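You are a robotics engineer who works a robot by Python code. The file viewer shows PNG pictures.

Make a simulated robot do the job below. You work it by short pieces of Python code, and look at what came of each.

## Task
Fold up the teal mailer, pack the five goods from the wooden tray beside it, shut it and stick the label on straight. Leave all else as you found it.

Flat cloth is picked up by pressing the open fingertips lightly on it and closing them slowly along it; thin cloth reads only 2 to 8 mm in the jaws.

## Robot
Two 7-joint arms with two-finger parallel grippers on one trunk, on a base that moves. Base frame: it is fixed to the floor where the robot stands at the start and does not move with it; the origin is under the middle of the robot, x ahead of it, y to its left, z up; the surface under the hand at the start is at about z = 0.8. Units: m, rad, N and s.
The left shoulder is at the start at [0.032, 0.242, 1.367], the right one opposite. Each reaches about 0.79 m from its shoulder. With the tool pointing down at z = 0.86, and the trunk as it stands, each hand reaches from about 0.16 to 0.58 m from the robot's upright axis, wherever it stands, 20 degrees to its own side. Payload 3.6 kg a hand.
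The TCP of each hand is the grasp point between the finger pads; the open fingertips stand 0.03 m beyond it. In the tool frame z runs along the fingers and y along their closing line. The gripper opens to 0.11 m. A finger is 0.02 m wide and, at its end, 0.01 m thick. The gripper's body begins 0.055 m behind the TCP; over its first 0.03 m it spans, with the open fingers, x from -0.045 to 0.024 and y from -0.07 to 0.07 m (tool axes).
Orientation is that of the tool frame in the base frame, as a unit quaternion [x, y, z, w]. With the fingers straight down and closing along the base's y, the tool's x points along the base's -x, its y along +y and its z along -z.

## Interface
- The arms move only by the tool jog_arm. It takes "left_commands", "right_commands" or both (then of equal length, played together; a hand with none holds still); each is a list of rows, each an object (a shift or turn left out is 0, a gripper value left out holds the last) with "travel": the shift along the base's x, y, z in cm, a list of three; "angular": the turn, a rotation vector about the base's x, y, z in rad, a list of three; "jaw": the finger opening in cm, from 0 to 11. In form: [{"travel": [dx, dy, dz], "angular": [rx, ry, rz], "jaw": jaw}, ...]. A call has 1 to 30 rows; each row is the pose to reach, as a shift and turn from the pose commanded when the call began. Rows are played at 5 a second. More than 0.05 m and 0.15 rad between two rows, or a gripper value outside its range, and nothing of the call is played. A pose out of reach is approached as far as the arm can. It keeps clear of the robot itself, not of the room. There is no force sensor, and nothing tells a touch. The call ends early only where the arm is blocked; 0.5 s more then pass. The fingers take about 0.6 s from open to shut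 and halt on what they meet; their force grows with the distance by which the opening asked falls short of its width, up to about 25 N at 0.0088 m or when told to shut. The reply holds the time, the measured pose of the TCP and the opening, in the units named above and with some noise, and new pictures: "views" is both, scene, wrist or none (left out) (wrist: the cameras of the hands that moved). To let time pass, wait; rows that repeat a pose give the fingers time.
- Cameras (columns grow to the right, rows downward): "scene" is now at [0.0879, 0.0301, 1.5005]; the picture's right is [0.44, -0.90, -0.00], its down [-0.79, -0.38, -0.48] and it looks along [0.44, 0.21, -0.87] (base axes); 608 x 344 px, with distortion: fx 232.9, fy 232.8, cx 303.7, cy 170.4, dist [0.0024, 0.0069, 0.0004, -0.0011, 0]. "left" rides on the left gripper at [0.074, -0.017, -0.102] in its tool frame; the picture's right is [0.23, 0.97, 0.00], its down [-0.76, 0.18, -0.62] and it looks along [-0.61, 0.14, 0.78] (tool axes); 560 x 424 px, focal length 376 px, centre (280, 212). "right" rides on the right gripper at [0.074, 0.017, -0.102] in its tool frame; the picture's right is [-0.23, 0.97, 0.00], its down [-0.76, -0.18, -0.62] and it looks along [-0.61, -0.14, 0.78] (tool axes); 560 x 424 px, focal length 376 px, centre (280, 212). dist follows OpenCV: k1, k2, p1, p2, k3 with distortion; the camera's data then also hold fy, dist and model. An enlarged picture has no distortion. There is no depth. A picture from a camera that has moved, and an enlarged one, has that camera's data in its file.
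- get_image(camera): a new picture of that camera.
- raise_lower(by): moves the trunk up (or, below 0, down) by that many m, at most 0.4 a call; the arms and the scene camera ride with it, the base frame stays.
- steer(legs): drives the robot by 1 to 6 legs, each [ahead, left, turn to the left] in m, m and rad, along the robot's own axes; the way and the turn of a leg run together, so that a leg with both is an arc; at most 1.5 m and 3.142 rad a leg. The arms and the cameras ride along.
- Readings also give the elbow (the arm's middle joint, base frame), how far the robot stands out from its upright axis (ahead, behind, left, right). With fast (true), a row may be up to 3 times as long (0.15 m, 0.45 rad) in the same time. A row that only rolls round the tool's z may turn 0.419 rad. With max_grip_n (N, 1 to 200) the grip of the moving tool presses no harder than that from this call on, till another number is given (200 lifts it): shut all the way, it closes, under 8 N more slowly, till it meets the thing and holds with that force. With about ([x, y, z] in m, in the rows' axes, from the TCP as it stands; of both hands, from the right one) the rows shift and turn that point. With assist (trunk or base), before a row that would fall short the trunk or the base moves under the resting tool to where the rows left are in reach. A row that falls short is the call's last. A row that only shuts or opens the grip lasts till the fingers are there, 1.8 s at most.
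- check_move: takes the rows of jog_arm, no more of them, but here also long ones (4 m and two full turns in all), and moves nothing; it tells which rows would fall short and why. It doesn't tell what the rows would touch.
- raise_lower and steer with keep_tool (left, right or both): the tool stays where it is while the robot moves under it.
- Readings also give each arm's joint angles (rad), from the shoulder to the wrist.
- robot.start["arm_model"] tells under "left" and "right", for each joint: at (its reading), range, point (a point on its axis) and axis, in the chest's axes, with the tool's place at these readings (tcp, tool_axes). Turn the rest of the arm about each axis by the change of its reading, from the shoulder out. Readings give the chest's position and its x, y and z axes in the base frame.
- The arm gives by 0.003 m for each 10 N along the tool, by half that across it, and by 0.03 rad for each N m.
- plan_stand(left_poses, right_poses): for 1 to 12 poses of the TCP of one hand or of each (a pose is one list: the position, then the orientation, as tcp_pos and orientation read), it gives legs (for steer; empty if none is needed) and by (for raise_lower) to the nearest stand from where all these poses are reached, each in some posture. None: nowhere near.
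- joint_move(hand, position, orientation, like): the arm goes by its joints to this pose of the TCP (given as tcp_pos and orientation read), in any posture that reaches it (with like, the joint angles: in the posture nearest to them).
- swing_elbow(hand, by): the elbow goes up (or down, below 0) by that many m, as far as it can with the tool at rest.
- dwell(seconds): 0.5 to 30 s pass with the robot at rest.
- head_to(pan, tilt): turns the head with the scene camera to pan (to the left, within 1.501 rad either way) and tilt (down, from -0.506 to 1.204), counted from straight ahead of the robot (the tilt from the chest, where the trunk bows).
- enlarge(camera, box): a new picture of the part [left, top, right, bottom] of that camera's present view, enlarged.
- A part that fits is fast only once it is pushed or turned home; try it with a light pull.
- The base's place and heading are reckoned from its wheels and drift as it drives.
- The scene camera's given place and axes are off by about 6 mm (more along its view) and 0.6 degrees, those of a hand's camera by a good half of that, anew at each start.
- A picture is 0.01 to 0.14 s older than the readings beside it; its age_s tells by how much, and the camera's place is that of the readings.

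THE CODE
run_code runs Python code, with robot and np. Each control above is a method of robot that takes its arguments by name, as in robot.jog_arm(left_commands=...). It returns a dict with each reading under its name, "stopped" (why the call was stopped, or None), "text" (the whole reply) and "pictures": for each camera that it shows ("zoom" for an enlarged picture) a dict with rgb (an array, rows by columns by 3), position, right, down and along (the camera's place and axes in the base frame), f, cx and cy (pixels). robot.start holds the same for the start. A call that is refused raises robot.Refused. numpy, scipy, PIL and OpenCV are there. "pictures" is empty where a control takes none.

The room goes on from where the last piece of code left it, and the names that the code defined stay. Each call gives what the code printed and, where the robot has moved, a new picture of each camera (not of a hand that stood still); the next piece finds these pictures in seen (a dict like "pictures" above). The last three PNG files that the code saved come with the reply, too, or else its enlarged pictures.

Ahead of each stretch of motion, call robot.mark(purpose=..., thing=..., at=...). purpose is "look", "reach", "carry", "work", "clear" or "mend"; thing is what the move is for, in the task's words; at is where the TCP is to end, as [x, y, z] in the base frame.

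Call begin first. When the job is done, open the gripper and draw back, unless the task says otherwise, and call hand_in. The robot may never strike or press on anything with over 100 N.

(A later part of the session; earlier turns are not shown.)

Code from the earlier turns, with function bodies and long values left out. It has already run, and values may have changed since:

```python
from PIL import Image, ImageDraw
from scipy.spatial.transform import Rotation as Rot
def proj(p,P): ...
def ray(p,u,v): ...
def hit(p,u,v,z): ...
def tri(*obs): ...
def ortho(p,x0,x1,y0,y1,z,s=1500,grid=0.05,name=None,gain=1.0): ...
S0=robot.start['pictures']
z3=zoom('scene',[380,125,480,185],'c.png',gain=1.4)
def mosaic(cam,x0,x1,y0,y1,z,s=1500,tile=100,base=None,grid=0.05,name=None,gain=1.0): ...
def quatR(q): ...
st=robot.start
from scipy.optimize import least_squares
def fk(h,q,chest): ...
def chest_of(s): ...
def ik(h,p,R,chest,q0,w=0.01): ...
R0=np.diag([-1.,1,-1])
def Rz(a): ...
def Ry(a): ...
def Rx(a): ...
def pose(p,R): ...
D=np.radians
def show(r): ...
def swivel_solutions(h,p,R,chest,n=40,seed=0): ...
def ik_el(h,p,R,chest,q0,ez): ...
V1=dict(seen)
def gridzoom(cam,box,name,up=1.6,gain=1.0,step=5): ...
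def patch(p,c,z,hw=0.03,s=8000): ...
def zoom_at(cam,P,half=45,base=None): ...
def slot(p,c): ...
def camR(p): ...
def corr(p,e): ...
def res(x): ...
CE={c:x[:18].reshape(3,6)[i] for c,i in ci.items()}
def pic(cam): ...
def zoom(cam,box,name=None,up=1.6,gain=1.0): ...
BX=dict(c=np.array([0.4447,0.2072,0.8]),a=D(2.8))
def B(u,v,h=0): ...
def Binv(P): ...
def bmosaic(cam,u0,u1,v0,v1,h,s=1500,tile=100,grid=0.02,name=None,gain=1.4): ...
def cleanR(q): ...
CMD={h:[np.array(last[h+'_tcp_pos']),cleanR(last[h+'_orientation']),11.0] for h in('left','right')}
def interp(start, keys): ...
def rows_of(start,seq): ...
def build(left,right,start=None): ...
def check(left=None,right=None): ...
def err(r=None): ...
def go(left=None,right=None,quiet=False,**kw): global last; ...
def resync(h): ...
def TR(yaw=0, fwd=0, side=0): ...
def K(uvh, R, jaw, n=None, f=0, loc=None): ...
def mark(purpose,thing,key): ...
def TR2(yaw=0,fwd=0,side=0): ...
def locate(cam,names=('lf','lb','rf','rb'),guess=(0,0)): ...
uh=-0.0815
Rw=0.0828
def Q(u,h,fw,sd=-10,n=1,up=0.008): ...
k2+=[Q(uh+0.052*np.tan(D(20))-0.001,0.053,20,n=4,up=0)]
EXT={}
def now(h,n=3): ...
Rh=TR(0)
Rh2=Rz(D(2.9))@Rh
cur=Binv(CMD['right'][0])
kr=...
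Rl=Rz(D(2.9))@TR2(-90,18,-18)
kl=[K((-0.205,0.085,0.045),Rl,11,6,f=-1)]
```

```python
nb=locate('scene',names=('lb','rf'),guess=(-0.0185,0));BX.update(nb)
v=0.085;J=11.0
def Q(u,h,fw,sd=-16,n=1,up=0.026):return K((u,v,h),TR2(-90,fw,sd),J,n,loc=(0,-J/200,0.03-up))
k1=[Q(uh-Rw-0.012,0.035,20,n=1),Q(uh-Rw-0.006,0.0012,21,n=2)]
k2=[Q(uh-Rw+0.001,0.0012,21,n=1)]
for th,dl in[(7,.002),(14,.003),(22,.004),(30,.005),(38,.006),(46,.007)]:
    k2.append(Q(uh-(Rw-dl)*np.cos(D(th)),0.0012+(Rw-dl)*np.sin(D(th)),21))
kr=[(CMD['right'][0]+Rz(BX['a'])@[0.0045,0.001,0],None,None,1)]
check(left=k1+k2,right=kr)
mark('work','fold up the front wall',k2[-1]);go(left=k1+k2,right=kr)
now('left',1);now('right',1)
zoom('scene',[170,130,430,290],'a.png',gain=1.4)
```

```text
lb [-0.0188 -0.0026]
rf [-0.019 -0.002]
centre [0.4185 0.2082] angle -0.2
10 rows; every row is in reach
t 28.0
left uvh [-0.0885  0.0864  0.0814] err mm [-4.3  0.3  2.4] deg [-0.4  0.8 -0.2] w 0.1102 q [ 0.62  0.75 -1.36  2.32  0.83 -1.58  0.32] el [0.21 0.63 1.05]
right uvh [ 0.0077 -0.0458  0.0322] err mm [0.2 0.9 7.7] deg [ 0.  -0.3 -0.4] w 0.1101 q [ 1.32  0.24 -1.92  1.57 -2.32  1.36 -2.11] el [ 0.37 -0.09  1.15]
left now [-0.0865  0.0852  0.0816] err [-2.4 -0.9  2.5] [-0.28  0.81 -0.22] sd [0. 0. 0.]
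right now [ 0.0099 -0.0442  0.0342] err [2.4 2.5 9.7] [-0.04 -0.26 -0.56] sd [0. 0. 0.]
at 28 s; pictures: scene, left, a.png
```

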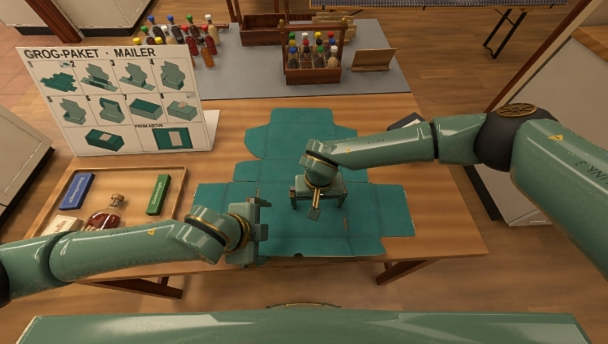

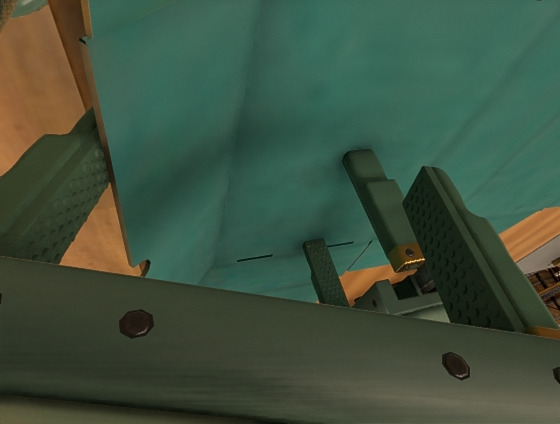

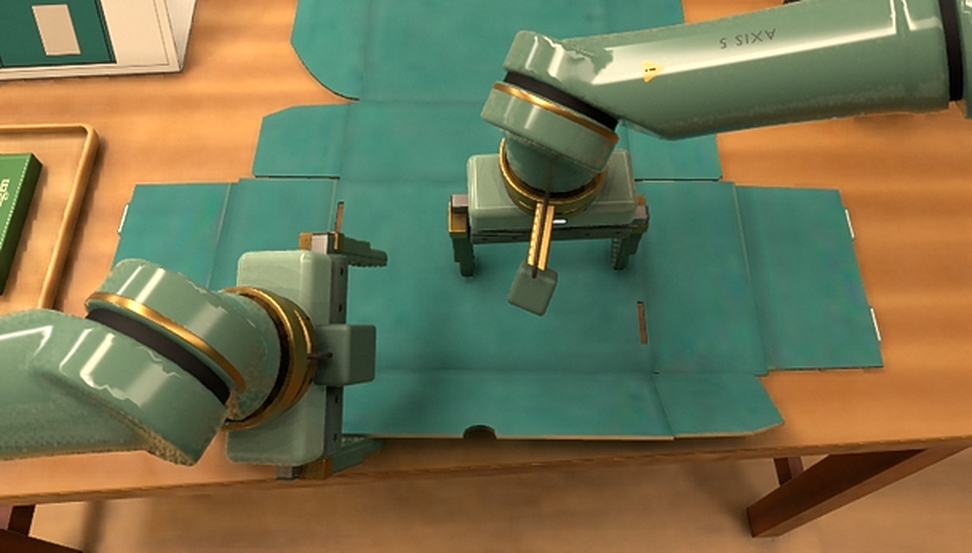

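```python
HU,HV,EV,LV=0.0815,0.1283,0.1255,0.1178
ANG=dict(front=45,back=0,lid=0,tuck=0,efl=0,efr=0,ebl=0,ebr=0,dl=0,dr=0,sl=0,sr=0,r1l=0,r2l=0,r1r=0,r2r=0)
def hinge(T,p,ax,deg):
    R=Rot.from_rotvec(np.array(ax,float)*D(deg)).as_matrix();M=np.eye(4);M[:3,:3]=R;p=np.array(p,float);M[:3,3]=p-R@p;return T@M
def frames(A,bx=None):
    bx=bx or BX;T=np.eye(4);T[:3,:3]=Rz(bx['a']);T[:3,3]=bx['c']+[0,0,0.001];F={'base':T}
    F['front']=hinge(T,[-HU,0,0],[0,1,0],A['front']);F['back']=hinge(T,[HU,0,0],[0,-1,0],A['back'])
    F['lid']=hinge(F['back'],[0.164,0,0],[0,-1,0],A['lid']);F['tuck']=hinge(F['lid'],[0.323,0,0],[0,-1,0],A['tuck'])
    for n,s in(('l',1),('r',-1)):
        F['ef'+n]=hinge(F['front'],[0,s*EV,0],[s,0,0],A['ef'+n]);F['eb'+n]=hinge(F['back'],[0,s*EV,0],[s,0,0],A['eb'+n])
        F['d'+n]=hinge(F['lid'],[0,s*LV,0],[s,0,0],A['d'+n]);F['s'+n]=hinge(T,[0,s*HV,0],[s,0,0],A['s'+n])
        F['r1'+n]=hinge(F['s'+n],[0,s*0.212,0],[s,0,0],A['r1'+n]);F['r2'+n]=hinge(F['r1'+n],[0,s*0.219,0],[s,0,0],A['r2'+n])
    return F
POLY={'base':[(-HU,-HV),(-HU,HV),(HU,HV),(HU,-HV)],
'front':[(-HU,-EV),(-0.1647,-EV),(-0.1647,-0.011),(-0.157,-0.008),(-0.154,0),(-0.157,0.008),(-0.1647,0.011),(-0.1647,EV),(-HU,EV)],
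'back':[(HU,-EV),(0.164,-EV),(0.164,EV),(HU,EV)],'lid':[(0.164,-LV),(0.323,-LV),(0.323,LV),(0.164,LV)],
'tuck':[(0.323,-0.112),(0.38,-0.112),(0.394,-0.106),(0.4,-0.092),(0.4,0.092),(0.394,0.106),(0.38,0.112),(0.323,0.112)]}
for n,s in(('l',1),('r',-1)):
    ear=[(0.0845,EV),(0.0845,0.199),(0.088,0.2027),(0.1465,0.2027),(0.1587,0.178),(0.1625,EV)]
    POLY['ef'+n]=[(-u,s*v) for u,v in ear];POLY['eb'+n]=[(u,s*v) for u,v in ear]
    POLY['d'+n]=[(u,s*v) for u,v in[(0.167,LV),(0.169,0.13),(0.174,0.142),(0.184,0.155),(0.198,0.168),(0.214,0.18),(0.234,0.191),(0.2905,0.191),(0.3165,LV)]]
    POLY['s'+n]=[(-0.083,s*HV),(-0.083,s*0.212),(0.083,s*0.212),(0.083,s*HV)]
    POLY['r1'+n]=[(-0.079,s*0.212),(-0.079,s*0.219),(0.079,s*0.219),(0.079,s*0.212)]
    POLY['r2'+n]=[(u,s*v) for u,v in[(-0.079,0.219),(-0.076,0.3),(-0.059,0.3),(-0.057,0.303),(-0.03,0.303),(-0.028,0.3),(0.028,0.3),(0.03,0.303),(0.057,0.303),(0.059,0.3),(0.076,0.3),(0.079,0.219)]]
def mp(F,panel,u,v,w=0.001):return (F[panel]@[u,v,w,1])[:3]
def overlay(p,name,A=None,up=1.7,gain=1.5,panels=None,bx=None):
    F=frames(A or ANG,bx);im=np.clip(p['rgb'].astype(float)*gain,0,255).astype(np.uint8)
    I=Image.fromarray(im).resize((int(im.shape[1]*up),int(im.shape[0]*up)),Image.LANCZOS);Dr=ImageDraw.Draw(I,'RGBA')
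    for k,poly in POLY.items():
        if panels and k not in panels:continue
        uv=proj(p,[mp(F,k,*q) for q in poly+poly[:1]])
        for a,b in zip(uv[:-1],uv[1:]):
            if a[0]>-9e3 and b[0]>-9e3:Dr.line([tuple((a+.5)*up-.5),tuple((b+.5)*up-.5)],fill=(255,0,255,200),width=1)
    I.save(name);p['up']=up;return p
def fit(obs,free,pose=True,verbose=True):
    # obs: (picture, x, y in the saved enlarged picture, panel, u, v)
    def un(x):
        A=dict(ANG);A.update(dict(zip(free,x[3:])));return A,dict(c=BX['c']+[x[0],x[1],0],a=BX['a']+x[2])
    def f(x):
        A,bx=un(x);F=frames(A,bx);r=[]
        for p,a,b,k,u,v in obs:
            up=p.get('up',1);P=mp(F,k,u,v);d=ray(p,(a+.5)/up-.5,(b+.5)/up-.5);e=P-p['position'];e=e-d*(e@d);r+=list(e*1000)
        w=0.02 if pose else 100
        return np.r_[r,w*x[0]*1000,w*x[1]*1000,w*x[2]*100,0.002*(x[3:]-[ANG[k] for k in free])]
    s=least_squares(f,np.r_[0,0,0,[ANG[k] for k in free]],x_scale=np.r_[.001,.001,.01,[1]*len(free)]);A,bx=un(s.x);ANG.update(A);BX.update(bx)
    print('c',BX['c'].round(4),'a',np.degrees(BX['a']).round(2),{k:round(float(ANG[k]),1) for k in free},'res mm',np.linalg.norm(s.fun[:3*len(obs)].reshape(-1,3),axis=1).round(1))
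za=zoom('scene',[170,130,430,290]);za['up']=1.6
fit([(za,884,367,'r2r',-0.076,-0.3),(za,839,189,'r2r',0.076,-0.3),(za,135,184,'r2l',0.076,0.3),(za,673,437,'front',-0.1647,-EV),(za,783,423,'efr',-0.1465,-0.2027),(za,463,435,'front',-0.1647,0.011)],['front','efr'])
overlay(za,'a.png')
```

```text
c [0.4214 0.2094 0.8   ] a -1.11 {'front': 43.6, 'efr': -0.7} res mm [0.2 0.3 0.6 0.5 0.6 0.5]
at 28 s; pictures: a.png
```

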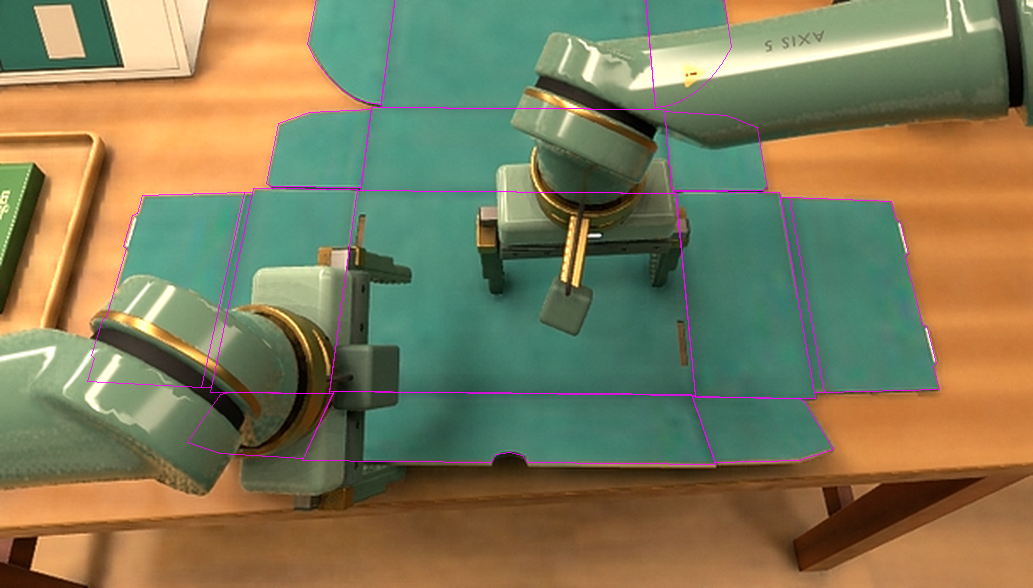

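```python
def Tp(th,r,fw=21,n=1):return Q(uh-r*np.cos(D(th))-0.001*np.sin(D(th)),0.001+r*np.sin(D(th)),fw,n=n,up=0)
k=[Tp(50,0.058),Tp(65,0.058),Tp(80,0.06),Tp(95,0.06),Tp(108,0.06),Tp(120,0.06)]
mark('work','fold up the front wall',k[-1]);go(left=k)
zoom('scene',[220,170,400,280],'a.png',gain=1.5)
k=[Tp(100,0.06),Tp(80,0.06),Tp(58,0.062)]
mark('clear','front wall',k[-1]);go(left=k)
za=zoom('scene',[170,130,430,290],'b.png',gain=1.5);za['up']=1.6
```

```text
t 29.6
left uvh [-0.0156  0.0959  0.1033] err mm [-4.2  2.6  3.7] deg [-0.5  0.8  0.1] w 0.1102 q [ 0.78  0.75 -1.27  2.17  1.05 -1.49  0.14] el [0.25 0.63 1.08]
right uvh [ 0.0066 -0.0467  0.0317] err mm [1.3 1.1 7.2] deg [ 0.  -0.3 -0.4] w 0.1093 q [ 1.32  0.24 -1.92  1.57 -2.32  1.36 -2.11] el [ 0.37 -0.09  1.15]
t 30.6
left uvh [-0.0754  0.0954  0.1037] err mm [-1.2  2.1  3.5] deg [-0.3  0.1  0.2] w 0.1102 q [ 0.67  0.79 -1.32  2.35  0.92 -1.59  0.29] el [0.23 0.64 1.07]
right uvh [ 0.0066 -0.0467  0.0317] err mm [1.3 1.1 7.2] deg [ 0.  -0.3 -0.4] w 0.1093 q [ 1.32  0.24 -1.92  1.57 -2.32  1.36 -2.11] el [ 0.37 -0.09  1.15]
at 31 s; pictures: scene, left, a.png, b.png
```

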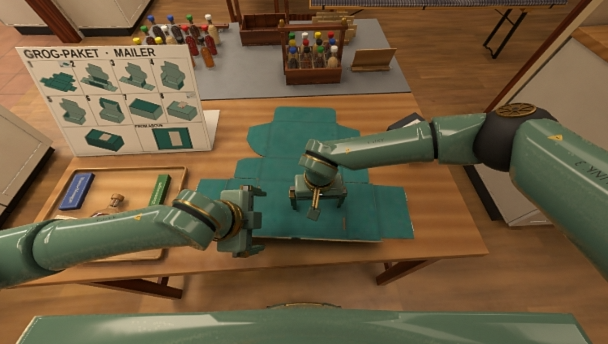

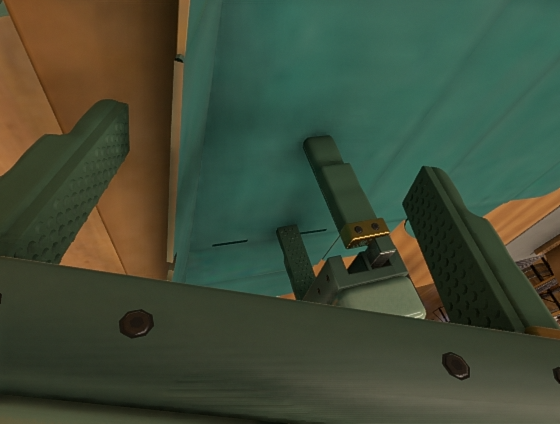

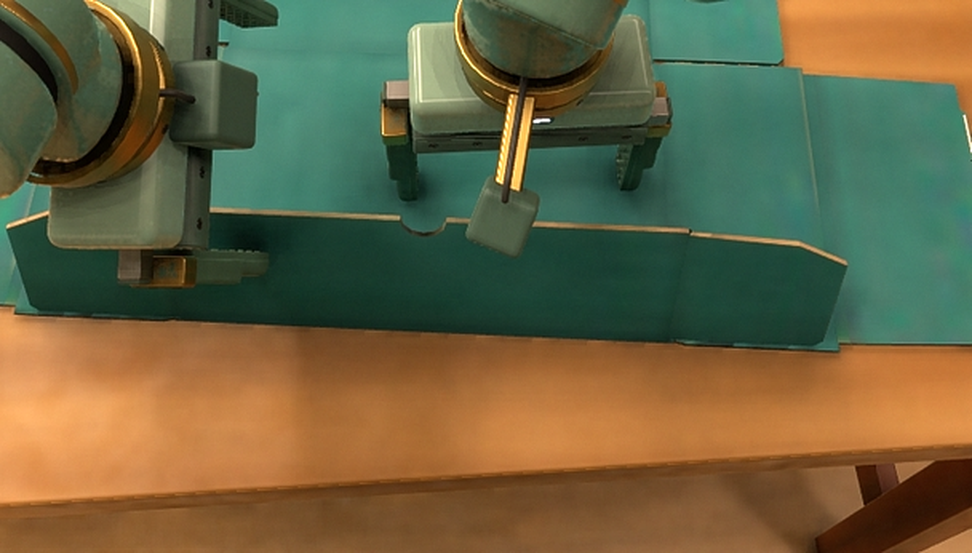

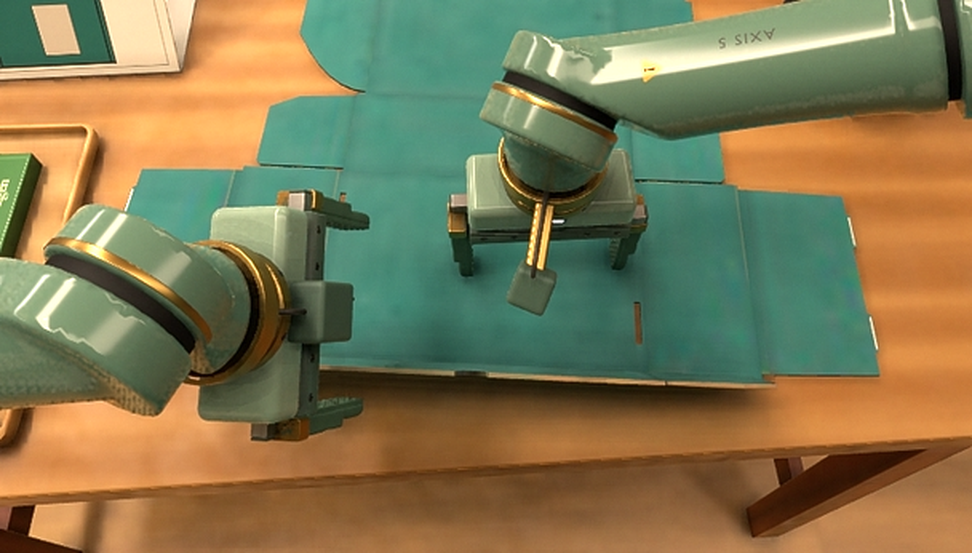

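```python
ANG['front']=78
fit([(za,879,376,'r2r',-0.076,-0.3),(za,843,197,'r2r',0.076,-0.3),(za,141,169,'r2l',0.076,0.3),(za,666,383,'front',-0.1647,-EV),(za,454,372,'front',-0.1647,0.011),(za,490,374,'front',-0.1647,-0.011)],['front'])
overlay(za,'a.png');f1=ANG['front']
zm=zoom('scene',[220,170,400,280]);zm['up']=1.6
fit([(zm,690,229,'front',-0.1647,-EV),(zm,401,215,'front',-0.1647,0.011),(zm,847,262,'efr',-0.1465,-0.2027),(zm,7,226,'efl',-0.1465,0.2027)],['front'],pose=False)
ANG['front']=f1
```

```text
c [0.4255 0.2106 0.8   ] a -3.22 {'front': 68.7} res mm [1.2 0.4 0.5 0.5 0.5 0.9]
c [0.4255 0.2106 0.8   ] a -3.22 {'front': 110.6} res mm [0.3 0.5 0.5 0.6]
at 31 s; pictures: a.png
```

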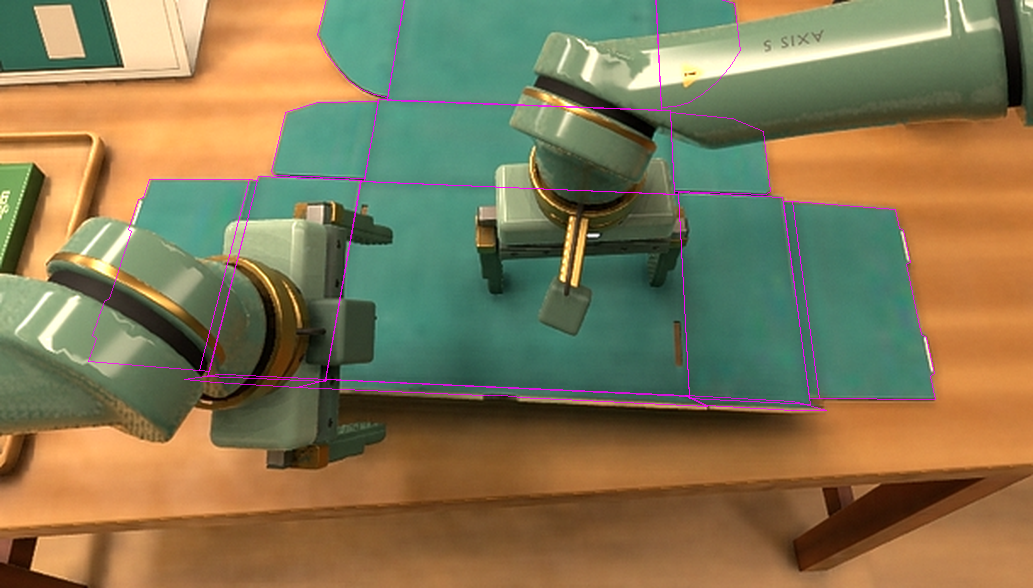

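```python
CMD['left'][0]=CMD['left'][0]+Rz(BX['a'])@[-0.001,0.0015,0.002]
v=0.055;J=4.5
def Tp(th,r,fw=25,n=1):return K((uh-r*np.cos(D(th))-0.001*np.sin(D(th)),v,0.001+r*np.sin(D(th))),TR2(-90,fw,-16),J,n,f=-1)
k=[Tp(62,0.06,n=3),Tp(85,0.06),Tp(103,0.06),Tp(116,0.06),Tp(127,0.06),Tp(135,0.06)]
kr=[(CMD['right'][0]+[0,0,-0.002],None,None,1)]
check(left=k,right=kr)
mark('work','overfold the front wall',k[-1]);go(left=k,right=kr)
zm=zoom('scene',[170,130,430,290],'a.png',gain=1.5);zm['up']=1.6
```

```text
8 rows; every row is in reach
t 32.5
left uvh [-0.0352  0.0628  0.0795] err mm [-3.6 -0.5  0.4] deg [-0.3  0.7 -0. ] w 0.0456 q [ 0.71  0.66 -1.33  2.14  0.85 -1.47  0.15] el [0.24 0.61 1.05]
right uvh [ 0.0042 -0.048   0.0316] err mm [1.1 1.1 9.1] deg [ 0.  -0.3 -0.4] w 0.1093 q [ 1.32  0.24 -1.92  1.56 -2.32  1.36 -2.12] el [ 0.37 -0.09  1.15]
at 33 s; pictures: scene, left, a.png
```

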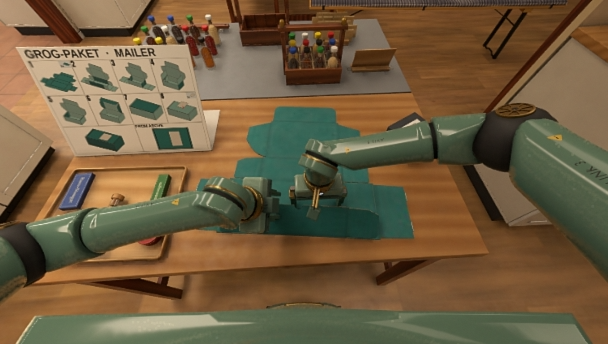

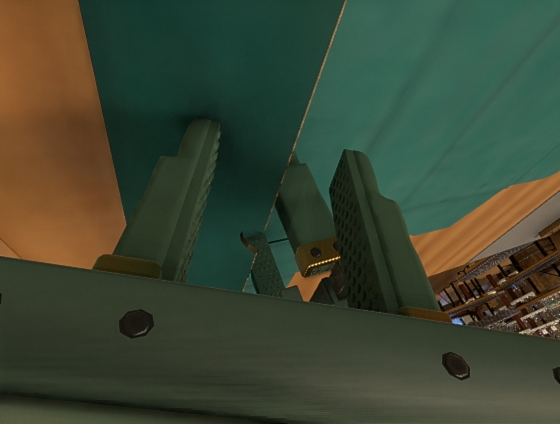

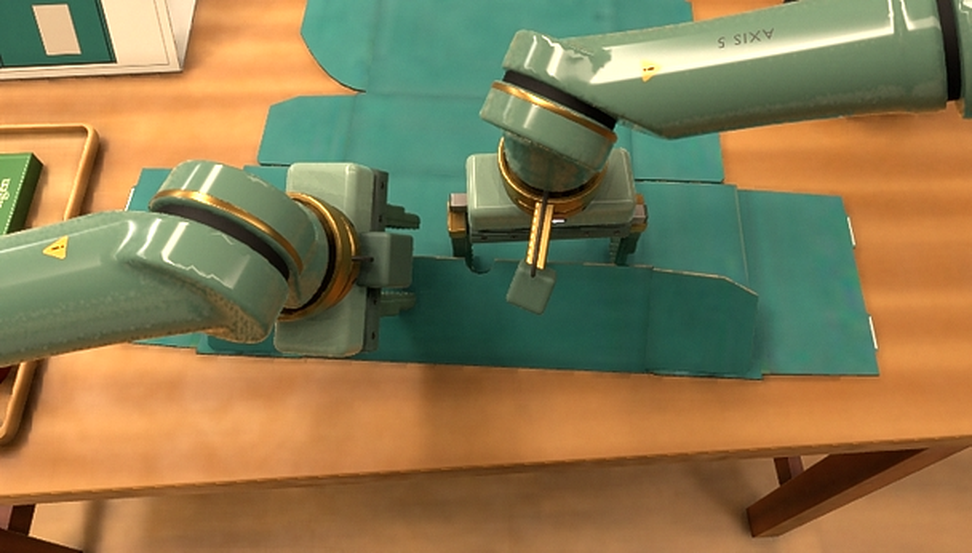

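```python
ANG['front']=130
fit([(zm,879,376,'r2r',-0.076,-0.3),(zm,843,197,'r2r',0.076,-0.3),(zm,141,169,'r2l',0.076,0.3),(zm,654,268,'front',-0.1647,-EV),(zm,758,295,'efr',-0.1465,-0.2027),(zm,491,260,'front',-0.1647,-0.011)],['front'])
overlay(zm,'a.png')
```

```text
c [0.4252 0.2112 0.8   ] a -3.23 {'front': 134.1} res mm [0.4 1.1 0.8 1.2 0.9 2.5]
at 33 s; pictures: a.png
```

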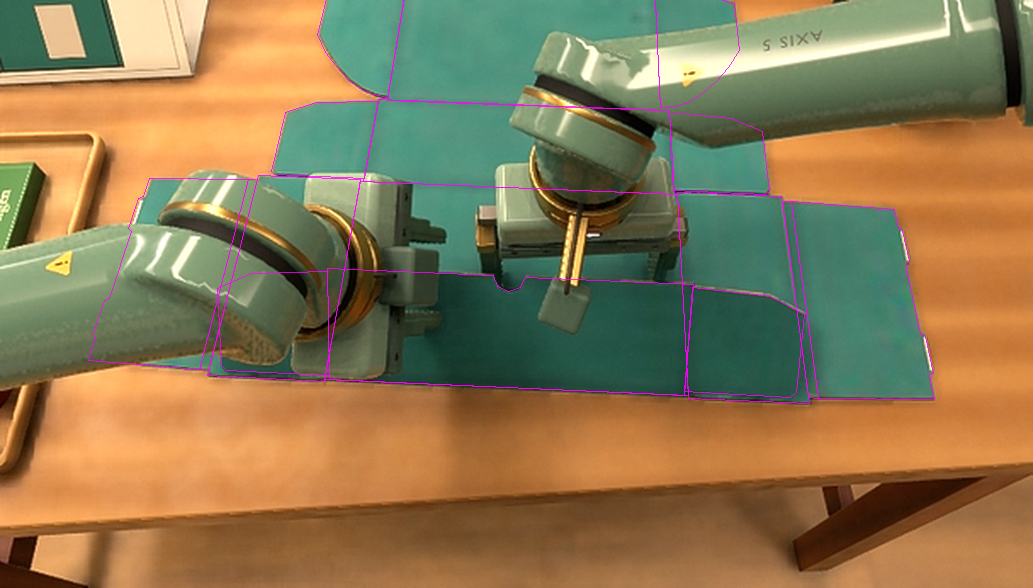

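```python
Rg=TR2(-90,0,-10)
k=[Tp(118,0.058,18),Tp(100,0.055,10),K((uh,0.052,0.038),Rg,4.5,2)]
mark('reach','front wall',k[-1]);go(left=k)
zm=zoom('scene',[170,130,430,290],'a.png',gain=1.5);zm['up']=1.6
```

```text
t 33.7
left uvh [-0.0802  0.0566  0.0644] err mm [ 1.3 -0.6 -3.1] deg [0.  0.1 0.1] w 0.0446 q [ 0.83  0.57 -1.38  2.04  1.41 -1.74  0.3 ] el [0.28 0.58 1.06]
right uvh [ 0.0047 -0.0486  0.0316] err mm [1.2 1.1 9.1] deg [ 0.  -0.3 -0.4] w 0.1093 q [ 1.32  0.24 -1.92  1.56 -2.32  1.36 -2.12] el [ 0.37 -0.09  1.15]
at 34 s; pictures: scene, left, a.png
```

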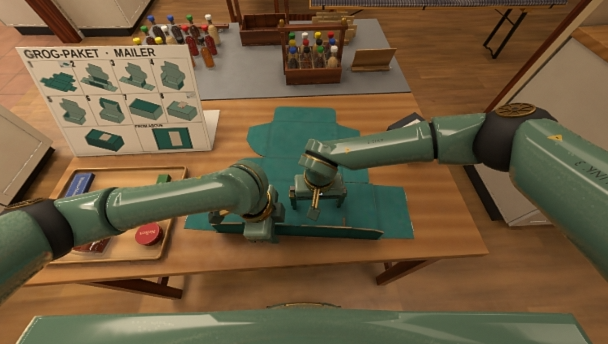

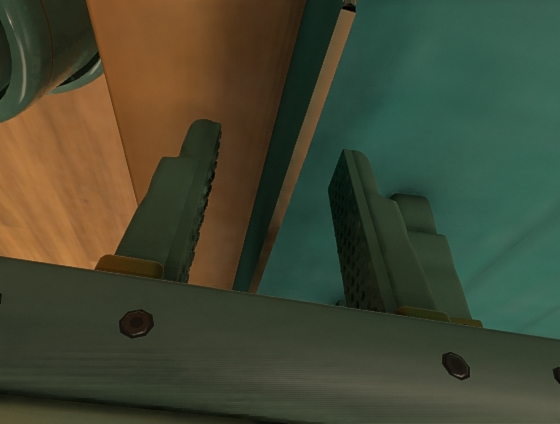

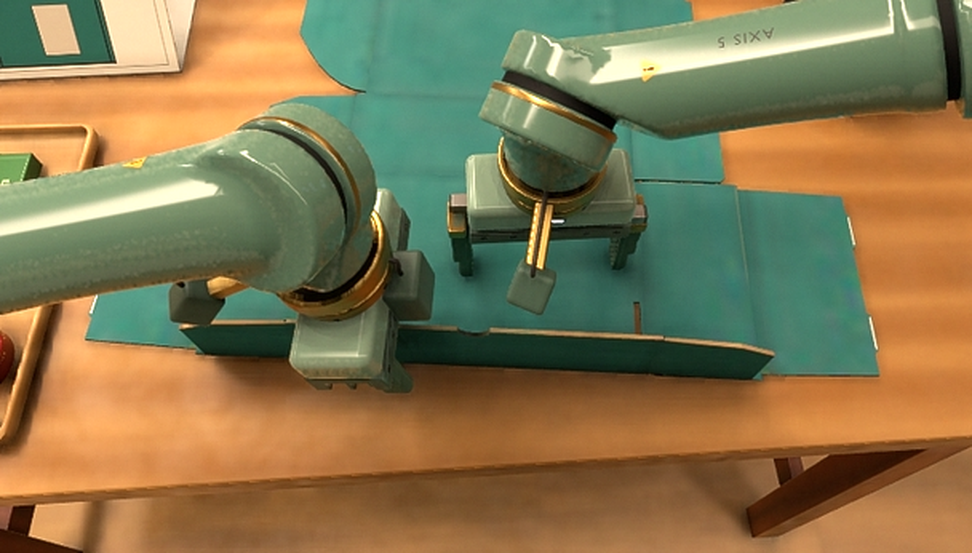

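```python
ANG['front']=92
fit([(zm,879,376,'r2r',-0.076,-0.3),(zm,843,197,'r2r',0.076,-0.3),(zm,85,340,'r2l',-0.076,0.3),(zm,665,336,'front',-0.1647,-EV),(zm,774,352,'efr',-0.1465,-0.2027),(zm,491,328,'front',-0.1647,-0.011),(zm,457,326,'front',-0.1647,0.011)],['front'])
# label dispenser from the two earlier scene views
p1=corr(z3,CE['scene']);
def sc(p,x,y,up):return (p,(x+.5)/up-.5,(y+.5)/up-.5)
pz=corr(V1['scene'],CE['scene'])
def m2(x,y):return hit(pz,*proj(V1['scene'],[0.9-y/1400,0.6-x/1400,0.8])[0],0.8)
print('foot',m2(929,347))
pl=corr(S0['right'],CE['right']);print('foot near',hit(pl,229,237,0.8))
for z in(0.85,0.86,0.87,0.88,0.89):
    print(z,[hit(p1,(x+.5)/1.6,(y+.5)/1.6,z).round(3) for x,y in[(436,460),(655,436),(668,348)]],[hit(pz,*proj(V1['scene'],[0.9-y/1400,0.6-x/1400,0.8])[0],z).round(3) for x,y in[(978,250),(1134,153),(1031,265),(1133,202)]])
```

```text
c [0.4255 0.2106 0.8   ] a -3.27 {'front': 88.9} res mm [1.1 0.3 1.2 0.3 0.8 0.2 0.5]
foot [ 0.65695212 -0.06542919  0.8       ]
foot near [ 0.56607952 -0.11789438  0.8       ]
0.85 [array([ 0.568, -0.162,  0.85 ]), array([ 0.61 , -0.228,  0.85 ]), array([ 0.649, -0.227,  0.85 ])] [array([ 0.679, -0.076,  0.85 ]), array([ 0.743, -0.179,  0.85 ]), array([ 0.669, -0.111,  0.85 ]), array([ 0.71 , -0.178,  0.85 ])]
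0.86 [array([ 0.56 , -0.159,  0.86 ]), array([ 0.602, -0.224,  0.86 ]), array([ 0.64 , -0.223,  0.86 ])] [array([ 0.67 , -0.071,  0.86 ]), array([ 0.732, -0.172,  0.86 ]), array([ 0.66 , -0.105,  0.86 ]), array([ 0.7  , -0.171,  0.86 ])]
0.87 [array([ 0.553, -0.156,  0.87 ]), array([ 0.594, -0.22 ,  0.87 ]), array([ 0.632, -0.219,  0.87 ])] [array([ 0.66 , -0.066,  0.87 ]), array([ 0.721, -0.165,  0.87 ]), array([ 0.651, -0.099,  0.87 ]), array([ 0.69 , -0.164,  0.87 ])]
0.88 [array([ 0.546, -0.153,  0.88 ]), array([ 0.586, -0.216,  0.88 ]), array([ 0.623, -0.215,  0.88 ])] [array([ 0.651, -0.061,  0.88 ]), array([ 0.711, -0.158,  0.88 ]), array([ 0.641, -0.094,  0.88 ]), array([ 0.68 , -0.157,  0.88 ])]
0.89 [array([ 0.538, -0.15 ,  0.89 ]), array([ 0.578, -0.212,  0.89 ]), array([ 0.614, -0.211,  0.89 ])] [array([ 0.641, -0.056,  0.89 ]), array([ 0.7  , -0.151,  0.89 ]), array([ 0.632, -0.088,  0.89 ]), array([ 0.67, -0.15,  0.89])]
at 34 s; pictures: none, as the robot has not moved
```

```python
def boxpts(x0,x1,y0,y1,z0,z1,d=0.006):
    g=[np.linspace(a,b,max(2,int(abs(b-a)/d)+1)) for a,b in((x0,x1),(y0,y1),(z0,z1))]
    P=np.stack(np.meshgrid(*g,indexing='ij'),-1).reshape(-1,3)
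    m=np.zeros(len(P),bool)
    for i,(a,b) in enumerate(((x0,x1),(y0,y1),(z0,z1))):m|=np.isclose(P[:,i],a)|np.isclose(P[:,i],b)
    return P[m]
def cyl(r,z0,z1):return np.array([[r*np.cos(a),r*np.sin(a),z] for a in np.linspace(0,6.28,36) for z in np.arange(z0,z1,0.008)])
def gparts(h,jaw):
    w=jaw/200;s=-1 if h=='left' else 1;G={}
    for n,f in(('f+',1),('f-',-1)):
        G[n]=np.vstack([boxpts(-.01,.01,f*w,f*(w+.01),0.005,0.03,.003),boxpts(-.01,.01,f*w,f*(w+.016),-0.045,0.005,.004)])
    G['carr']=np.vstack([boxpts(-.02,.02,f*w,f*(w+.022),-0.062,-0.043) for f in(1,-1)])
    G['body']=np.vstack([boxpts(-.026,.026,-.07,.07,-.115,-.055),boxpts(-.045,-.026,-.02,.02,-.105,-.065)])
    G['wrist']=np.vstack([cyl(0.04,-0.16,-0.115),cyl(0.052,-0.24,-0.16)])
    G['cam']=np.vstack([boxpts(.06,.10,s*.018-.018,s*.018+.018,-.13,-.09),boxpts(.03,.07,s*.012-.008,s*.012+.008,-.145,-.115)])
    return G
def polydist(Q,poly):
    poly=np.array(poly,float);a=poly;b=np.roll(poly,-1,0);e=b-a
    t=np.clip(((Q[:,None]-a)*e).sum(2)/(e*e).sum(1),0,1);d=np.linalg.norm(Q[:,None]-a-t[...,None]*e,axis=2).min(1)
    c=((a[:,1]>Q[:,None,1])!=(b[:,1]>Q[:,None,1]))&(Q[:,None,0]<e[:,0]*(Q[:,None,1]-a[:,1])/np.where(e[:,1]==0,1e-12,e[:,1])+a[:,0])
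    return np.where(c.sum(1)%2==1,0,d)
DISP=[(0.566,-0.118),(0.657,-0.065),(0.72,-0.163),(0.63,-0.218),(0.592,-0.219),(0.551,-0.155)]
def clear(h,key,A=None,lim=0.012,F=None,skip=()):
    A2=dict(ANG);A2.update(A or {});F=F or frames(A2);p,R,j=key[:3];out={}
    for n,P in gparts(h,j).items():
        W=P@R.T+p
        for k,poly in POLY.items():
            if k in skip:continue
            L=(W-F[k][:3,3])@F[k][:3,:3];m=np.abs(L[:,2])<lim+0.002
            if not m.any():continue
            d=np.hypot(polydist(L[m,:2],poly),L[m,2]).min()-0.001
            if d<lim:out[n+':'+k]=round(d*1000)
        if W[:,2].min()<0.8+lim and n[0]!='f':out[n+':table']=round((W[:,2].min()-0.8)*1000)
        d=np.hypot(polydist(W[:,:2],DISP),np.maximum(0,W[:,2]-0.875)).min()
        if d<lim+0.01:out[n+':disp']=round(d*1000)
    return out
def hands(kl,kr):
    from scipy.spatial import cKDTree
    a=np.vstack(list(gparts('left',kl[2]).values()))@kl[1].T+kl[0];b=np.vstack(list(gparts('right',kr[2]).values()))@kr[1].T+kr[0]
    return round(cKDTree(a).query(b)[0].min()*1000)
def TB(e,a):  # right hand from the right side: tilted down by e, swung forward by a
    return Rz(BX['a'])@Rz(D(-a))@Rx(D(90-e))@Rz(D(-90))@R0
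BX0=dict(BX);BXT=dict(c=np.array([0.402,0.212,0.8]),a=0.0)
def rel(key,bxa,bxb,lift=0,tau=0):
    Ra=Rz(bxa['a']);Rb=Rz(bxb['a'])@Ry(D(-tau));piv=np.array([-HU,0,0])
    l=Ra.T@(key[0]-bxa['c'])-piv
    return (bxb['c']+Rz(bxb['a'])@piv+Rb@l+[0,0,lift],Rb@Ra.T@key[1],key[2])
kp=K((uh,0.052,0.036),Rg,0)
klift=rel(kp,BX0,BXT,0.075,15)
up=[(CMD['right'][0]+[0,0,0.05],None,None,1),(CMD['right'][0]+[0.01,-0.03,0.10],None,6,1)]
BX.update(BXT)
kB0=K((0.178,-0.225,0.125),TB(45,12),0);kB1=K((0.197,-0.135,0.03),TB(45,12),0)
check(left=[kp,klift],right=up+[kB0,kB1])
for th,e,a in[(15,45,12),(35,38,10),(55,30,5),(75,25,0),(95,25,0)]:
    A=dict(ANG);A.update(back=th,lid=14,dr=12);F=frames(A);P=mp(F,'dr',0.197,-0.135,-0.012)
    k=K(Binv(P),TB(e,a),0);print(th,Binv(P).round(3),clear('right',k,A));check(right=[kB0,k])
BX.update(BX0)
```

```text
21 rows; every row is in reach
15 [ 0.194 -0.137  0.031] {'f+:lid': 12, 'f+:dr': -1, 'f-:lid': 10, 'f-:dr': -1}
17 rows; every row is in reach
35 [ 0.177 -0.137  0.068] {'f+:dr': -1, 'f-:lid': 11, 'f-:dr': -1, 'carr:dr': 2, 'body:dr': 4}
17 rows; every row is in reach
55 [ 0.148 -0.137  0.096] {'f+:dr': 3, 'f-:dr': -1, 'carr:dr': 0, 'body:dr': 8}
17 rows; every row is in reach
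75 [ 0.112 -0.137  0.114] {'f+:dr': 10, 'f-:dr': -1, 'carr:dr': 4}
17 rows; every row is in reach
95 [ 0.071 -0.137  0.117] {'f+:dr': 9, 'f-:dr': 0}
17 rows; every row is in reach
at 34 s; pictures: scene
```

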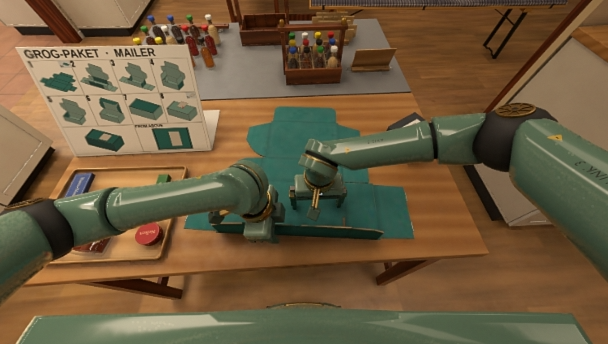

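```python
CMD['left'][0]=CMD['left'][0]+[0,0,-0.001]
kp=K((uh,0.052,0.036),Rg,0,1);klift=rel(kp,BX0,BXT,0.075,15)
mark('reach','front wall',kp);go(left=[kp,(None,None,0,2)],right=up)
mark('carry','lift the mailer to get under its lid',klift)
S=interp(CMD['right'],[kB0]);n=len(S)
go(left=[(None,None,0,max(1,n-7)),(kp[0]+[0,0,0.02],None,0,2),klift+(5,)],right=[kB0])
BX.update(BXT)
zm=zoom('scene',[170,80,470,280],'a.png',gain=1.5);zm['up']=1.6
```

```text
t 35.0
left uvh [-0.0803  0.0548  0.0639] err mm [ 1.2 -2.4 -1.6] deg [0.  0.1 0.1] w 0.0025 q [ 0.83  0.56 -1.38  2.03  1.4  -1.74  0.3 ] el [0.28 0.58 1.06]
right uvh [ 0.0145 -0.0784  0.1217] err mm [-0.3  0.  -0.8] deg [ 0.2  0.  -0.3] w 0.06 q [ 1.5   0.39 -1.87  1.79 -2.23  1.49 -2.16] el [ 0.37 -0.13  1.21]
t 39.0
left uvh [-0.1235  0.0506  0.1376] err mm [ 1.6 -1.  -0.7] deg [-0.1  0.1  0. ] w 0.0025 q [ 0.89  0.57 -1.49  2.43  1.28 -2.06  0.81] el [0.29 0.59 1.07]
right uvh [ 0.1646 -0.2337  0.1472] err mm [0.9 1.7 1. ] deg [ 0.1 -0.   0.1] w 0.0002 q [ 1.1   0.83 -1.24  1.3  -1.47  1.16 -1.55] el [ 0.28 -0.26  1.14]
at 39 s; pictures: scene, right, left, a.png
```

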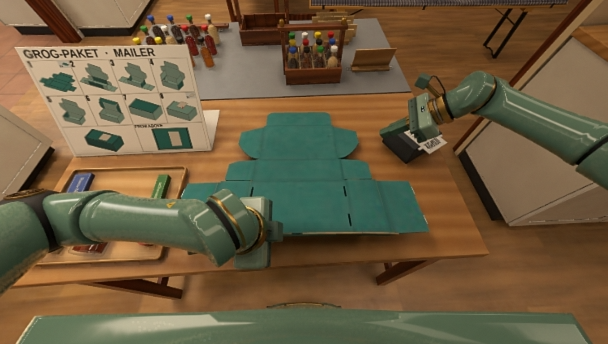

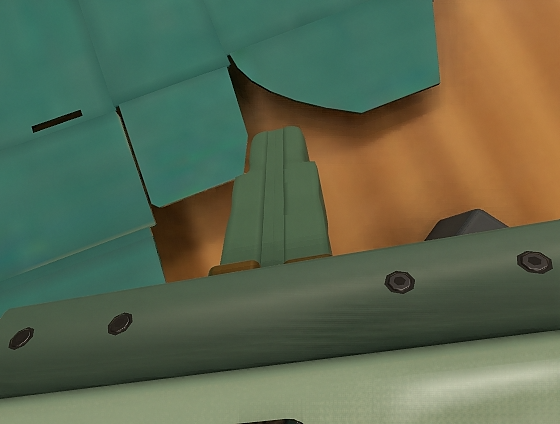

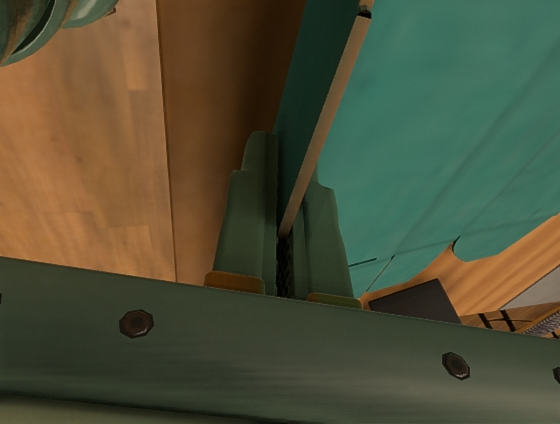

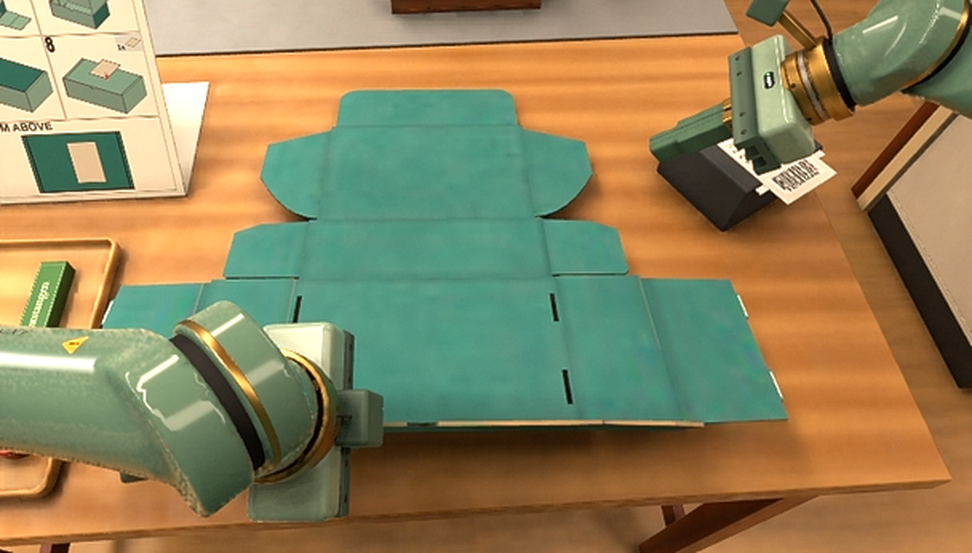

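```python
pr=pic('right')
def T2(pairs,pa,pb):
    out=[]
    for a,b in pairs:
        X,e=tri(sc(pa,*a,pa.get('up',1)),sc(pb,*b,pb.get('up',1)));print(Binv(X).round(4),e);out.append(X)
    return out
T2([((593,175),(362,112)),((586,142),(440,83)),((537,218),(230,57)),((627,273),(155,206)),((552,277),(117,106)),((552,293),(81,112))],zm,pr)
```

```text
[ 0.2326 -0.1907  0.0227] [array([-0.5, -0.6]), array([-0.8,  2. ])]
[ 0.2878 -0.1915  0.0175] [array([-0.2, -0.4]), array([-0.7,  1.2])]
[ 0.1649 -0.1191  0.032 ] [array([-0.3, -0.3]), array([-0.3,  1.1])]
[ 0.0856 -0.2004  0.0464] [array([-0.1, -0.1]), array([-0.1,  0.3])]
[ 0.0822 -0.125   0.0458] [array([-0.2, -0.2]), array([-0.1,  0.6])]
[ 0.0601 -0.1219  0.0526] [array([-0.1, -0.1]), array([-0. ,  0.2])]
at 39 s; pictures: none, as the robot has not moved
```

```python
k2_=rel(kp,BX0,BXT,0.122,9);piv=B(-HU,0.05,0.122)
k2_=(piv+Rx(D(-6))@(k2_[0]-piv),Rx(D(-6))@k2_[1],0,3)
mark('carry','lift the mailer to get under its lid',k2_);go(left=[k2_])
zm=zoom('scene',[170,80,470,280],'a.png',gain=1.5);zm['up']=1.6;pr=pic('right')
```

```text
t 40.1
left uvh [-0.0911  0.0608  0.1845] err mm [ 0.7 -3.1 -1.1] deg [-0.   0.1  0.3] w 0.0025 q [ 0.98  0.65 -1.35  2.49  1.51 -1.94  0.75] el [0.29 0.61 1.1 ]
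right uvh [ 0.1746 -0.2442  0.147 ] err mm [1.  1.5 0.8] deg [ 0.1 -0.   0.1] w 0.0002 q [ 1.1   0.83 -1.24  1.3  -1.47  1.16 -1.55] el [ 0.28 -0.26  1.14]
at 40 s; pictures: scene, left, a.png
```

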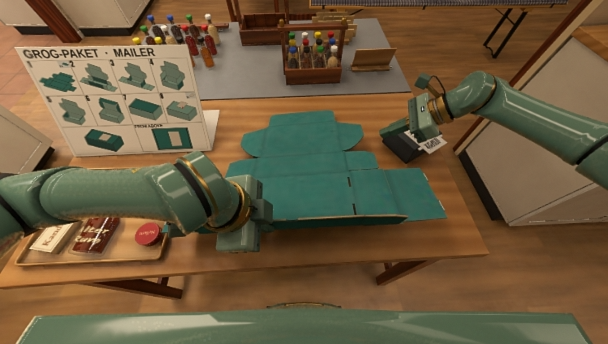

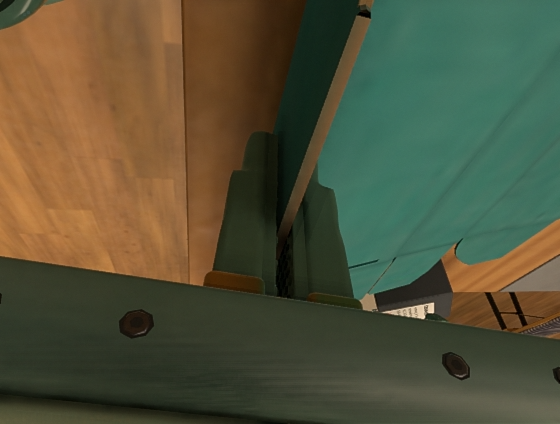

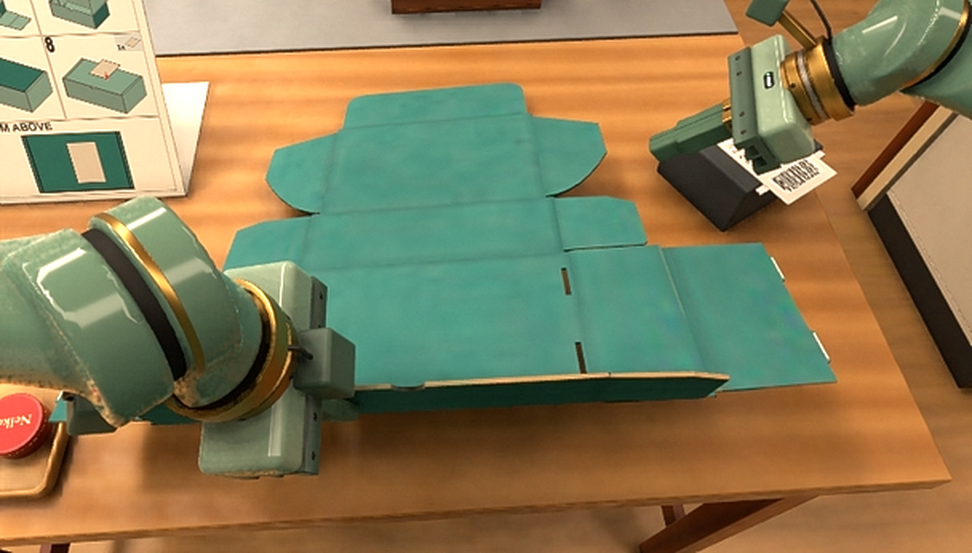

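```python
pr=zoom('right',[100,0,500,300],'a.png',gain=1.3);pr['up']=1.6
```

```text
at 40 s; pictures: a.png
```

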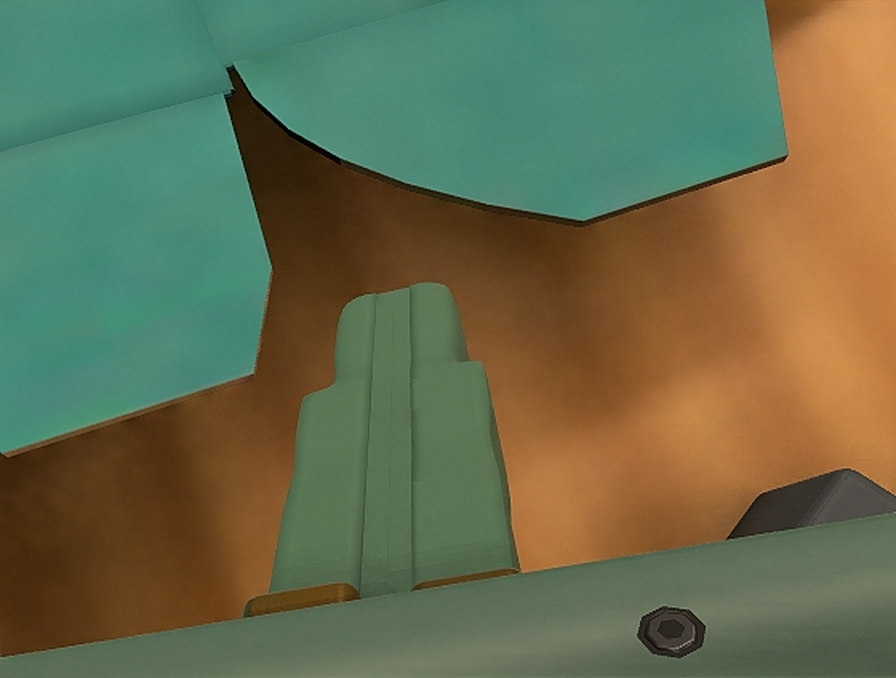

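```python
X=T2([((606,152),(583,221)),((598,123),(786,155)),((548,196),(233,66)),((633,201),(254,373)),((612,196),(272,265))],zm,pr)
def rigid(Lc,W):
    Lc=np.array(Lc,float);W=np.array(W);R,_=Rot.align_vectors(W-W.mean(0),Lc-Lc.mean(0));M=np.eye(4);M[:3,:3]=R.as_matrix();M[:3,3]=W.mean(0)-M[:3,:3]@Lc.mean(0);return M
M=rigid([(0.234,-0.191,0.001),(0.2905,-0.191,.001),(0.167,-LV,.001),(0.1465,-0.2027,.001),(0.1587,-0.178,.001)],X)
F=frames(ANG)
for k in('lid','dr','dl','tuck','back','ebr','ebl'):F[k]=M
print(Binv(mp(F,'dr',0.197,-0.135)).round(4),Binv(mp(F,'dr',0.197,-0.167)).round(4))
path=[K((0.176,-0.215,0.075),TB(43,12),0),K((0.182,-0.185,0.042),TB(40,12),0),K((0.195,-0.135,0.02),TB(38,10),0)]
for k in interp(CMD['right'],[p[:3]+(3,) for p in path]):print(Binv(k[0]+k[1]@[0,0,.03]).round(3),clear('right',k,F=F,skip=('sr','r1r','r2r')))
```

```text
[ 0.2273 -0.1965  0.0667] [array([0., 0.]), array([ 0., -0.])]
[ 0.2818 -0.1979  0.0552] [array([-0., -0.]), array([-0.1,  0.2])]
[ 0.1607 -0.1246  0.0764] [array([-0.3, -0.3]), array([-0.4,  1.7])]
[ 0.142  -0.2061  0.0898] [array([0.4, 0.3]), array([ 0.4, -2. ])]
[ 0.1527 -0.1852  0.0873] [array([-1.1, -0.9]), array([-1.5,  5.7])]
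[ 0.1899 -0.1412  0.0713] [ 0.1905 -0.173   0.0747]
[ 0.177 -0.222  0.108] {}
[ 0.177 -0.218  0.092] {}
[ 0.176 -0.215  0.075] {}
[ 0.178 -0.205  0.064] {}
[ 0.18  -0.195  0.053] {'body:disp': 14}
[ 0.182 -0.185  0.042] {'body:disp': 8}
[ 0.186 -0.168  0.035] {'f+:dr': 11, 'body:ebr': 2, 'body:disp': 11}
[ 0.191 -0.152  0.027] {'f+:dr': 6, 'carr:ebr': 10, 'body:ebr': -1, 'body:disp': 14}
[ 0.195 -0.135  0.02 ] {'f+:dr': 2, 'f-:dr': 8, 'carr:ebr': 10, 'carr:dr': 3, 'body:ebr': 0, 'body:dr': 11, 'body:disp': 16}
at 40 s; pictures: none, as the robot has not moved
```

```python
path=[K((0.182,-0.215,0.085),TB(40,6),0),K((0.187,-0.185,0.056),TB(34,4),0),K((0.194,-0.145,0.040),TB(28,2),0)]
for k in interp(CMD['right'],[p[:3]+(3,) for p in path]):print(Binv(k[0]+k[1]@[0,0,.03]).round(3),clear('right',k,F=F,skip=('sr','r1r','r2r')))
st1=[]
for th,e,a in[(22,27,2),(35,24,0),(50,20,0),(65,18,0),(80,18,0),(95,18,0),(105,18,0)]:
    A=dict(ANG);A.update(back=th,lid=6,dr=12);F2=frames(A);P=mp(F2,'dr',0.20,-0.137,-0.012)
    k=K(Binv(P),TB(e,a),0);st1.append(k);print(th,Binv(P).round(3),clear('right',k,A))
check(right=path+st1)
```

```text
[ 0.179 -0.222  0.112] {}
[ 0.181 -0.218  0.098] {}
[ 0.182 -0.215  0.085] {}
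[ 0.184 -0.205  0.075] {}
[ 0.185 -0.195  0.066] {'f+:dr': 9, 'body:disp': 14}
[ 0.187 -0.185  0.056] {'f+:dr': 6, 'f-:dr': 10, 'body:disp': 8}
[ 0.189 -0.172  0.051] {'f+:dr': 3, 'f-:dr': 7, 'body:disp': 6, 'wrist:disp': 21}
[ 0.192 -0.158  0.045] {'f+:dr': -1, 'f-:dr': 5, 'body:disp': 6, 'wrist:disp': 12}
[ 0.194 -0.145  0.04 ] {'f+:dr': -1, 'f-:dr': 4, 'body:ebr': 1, 'body:disp': 5, 'wrist:disp': 8}
22 [ 0.193 -0.139  0.042] {'f+:dr': -1, 'f-:dr': -1, 'carr:dr': 11, 'body:disp': 7, 'wrist:disp': 9}
35 [ 0.181 -0.139  0.066] {'f+:dr': -1, 'f-:dr': -1, 'carr:dr': 7}
50 [ 0.161 -0.139  0.09 ] {'f+:dr': 5, 'f-:dr': -1, 'carr:dr': 11}
65 [ 0.135 -0.139  0.107] {'f+:dr': 7, 'f-:dr': -1}
80 [ 0.106 -0.139  0.118] {'f+:dr': 10, 'f-:dr': -1}
95 [ 0.075 -0.139  0.12 ] {'f+:dr': 10, 'f-:dr': 0}
105 [ 0.054 -0.139  0.117] {'f+:dr': 8, 'f-:dr': -1}
10 rows; every row is in reach
at 40 s; pictures: scene
```

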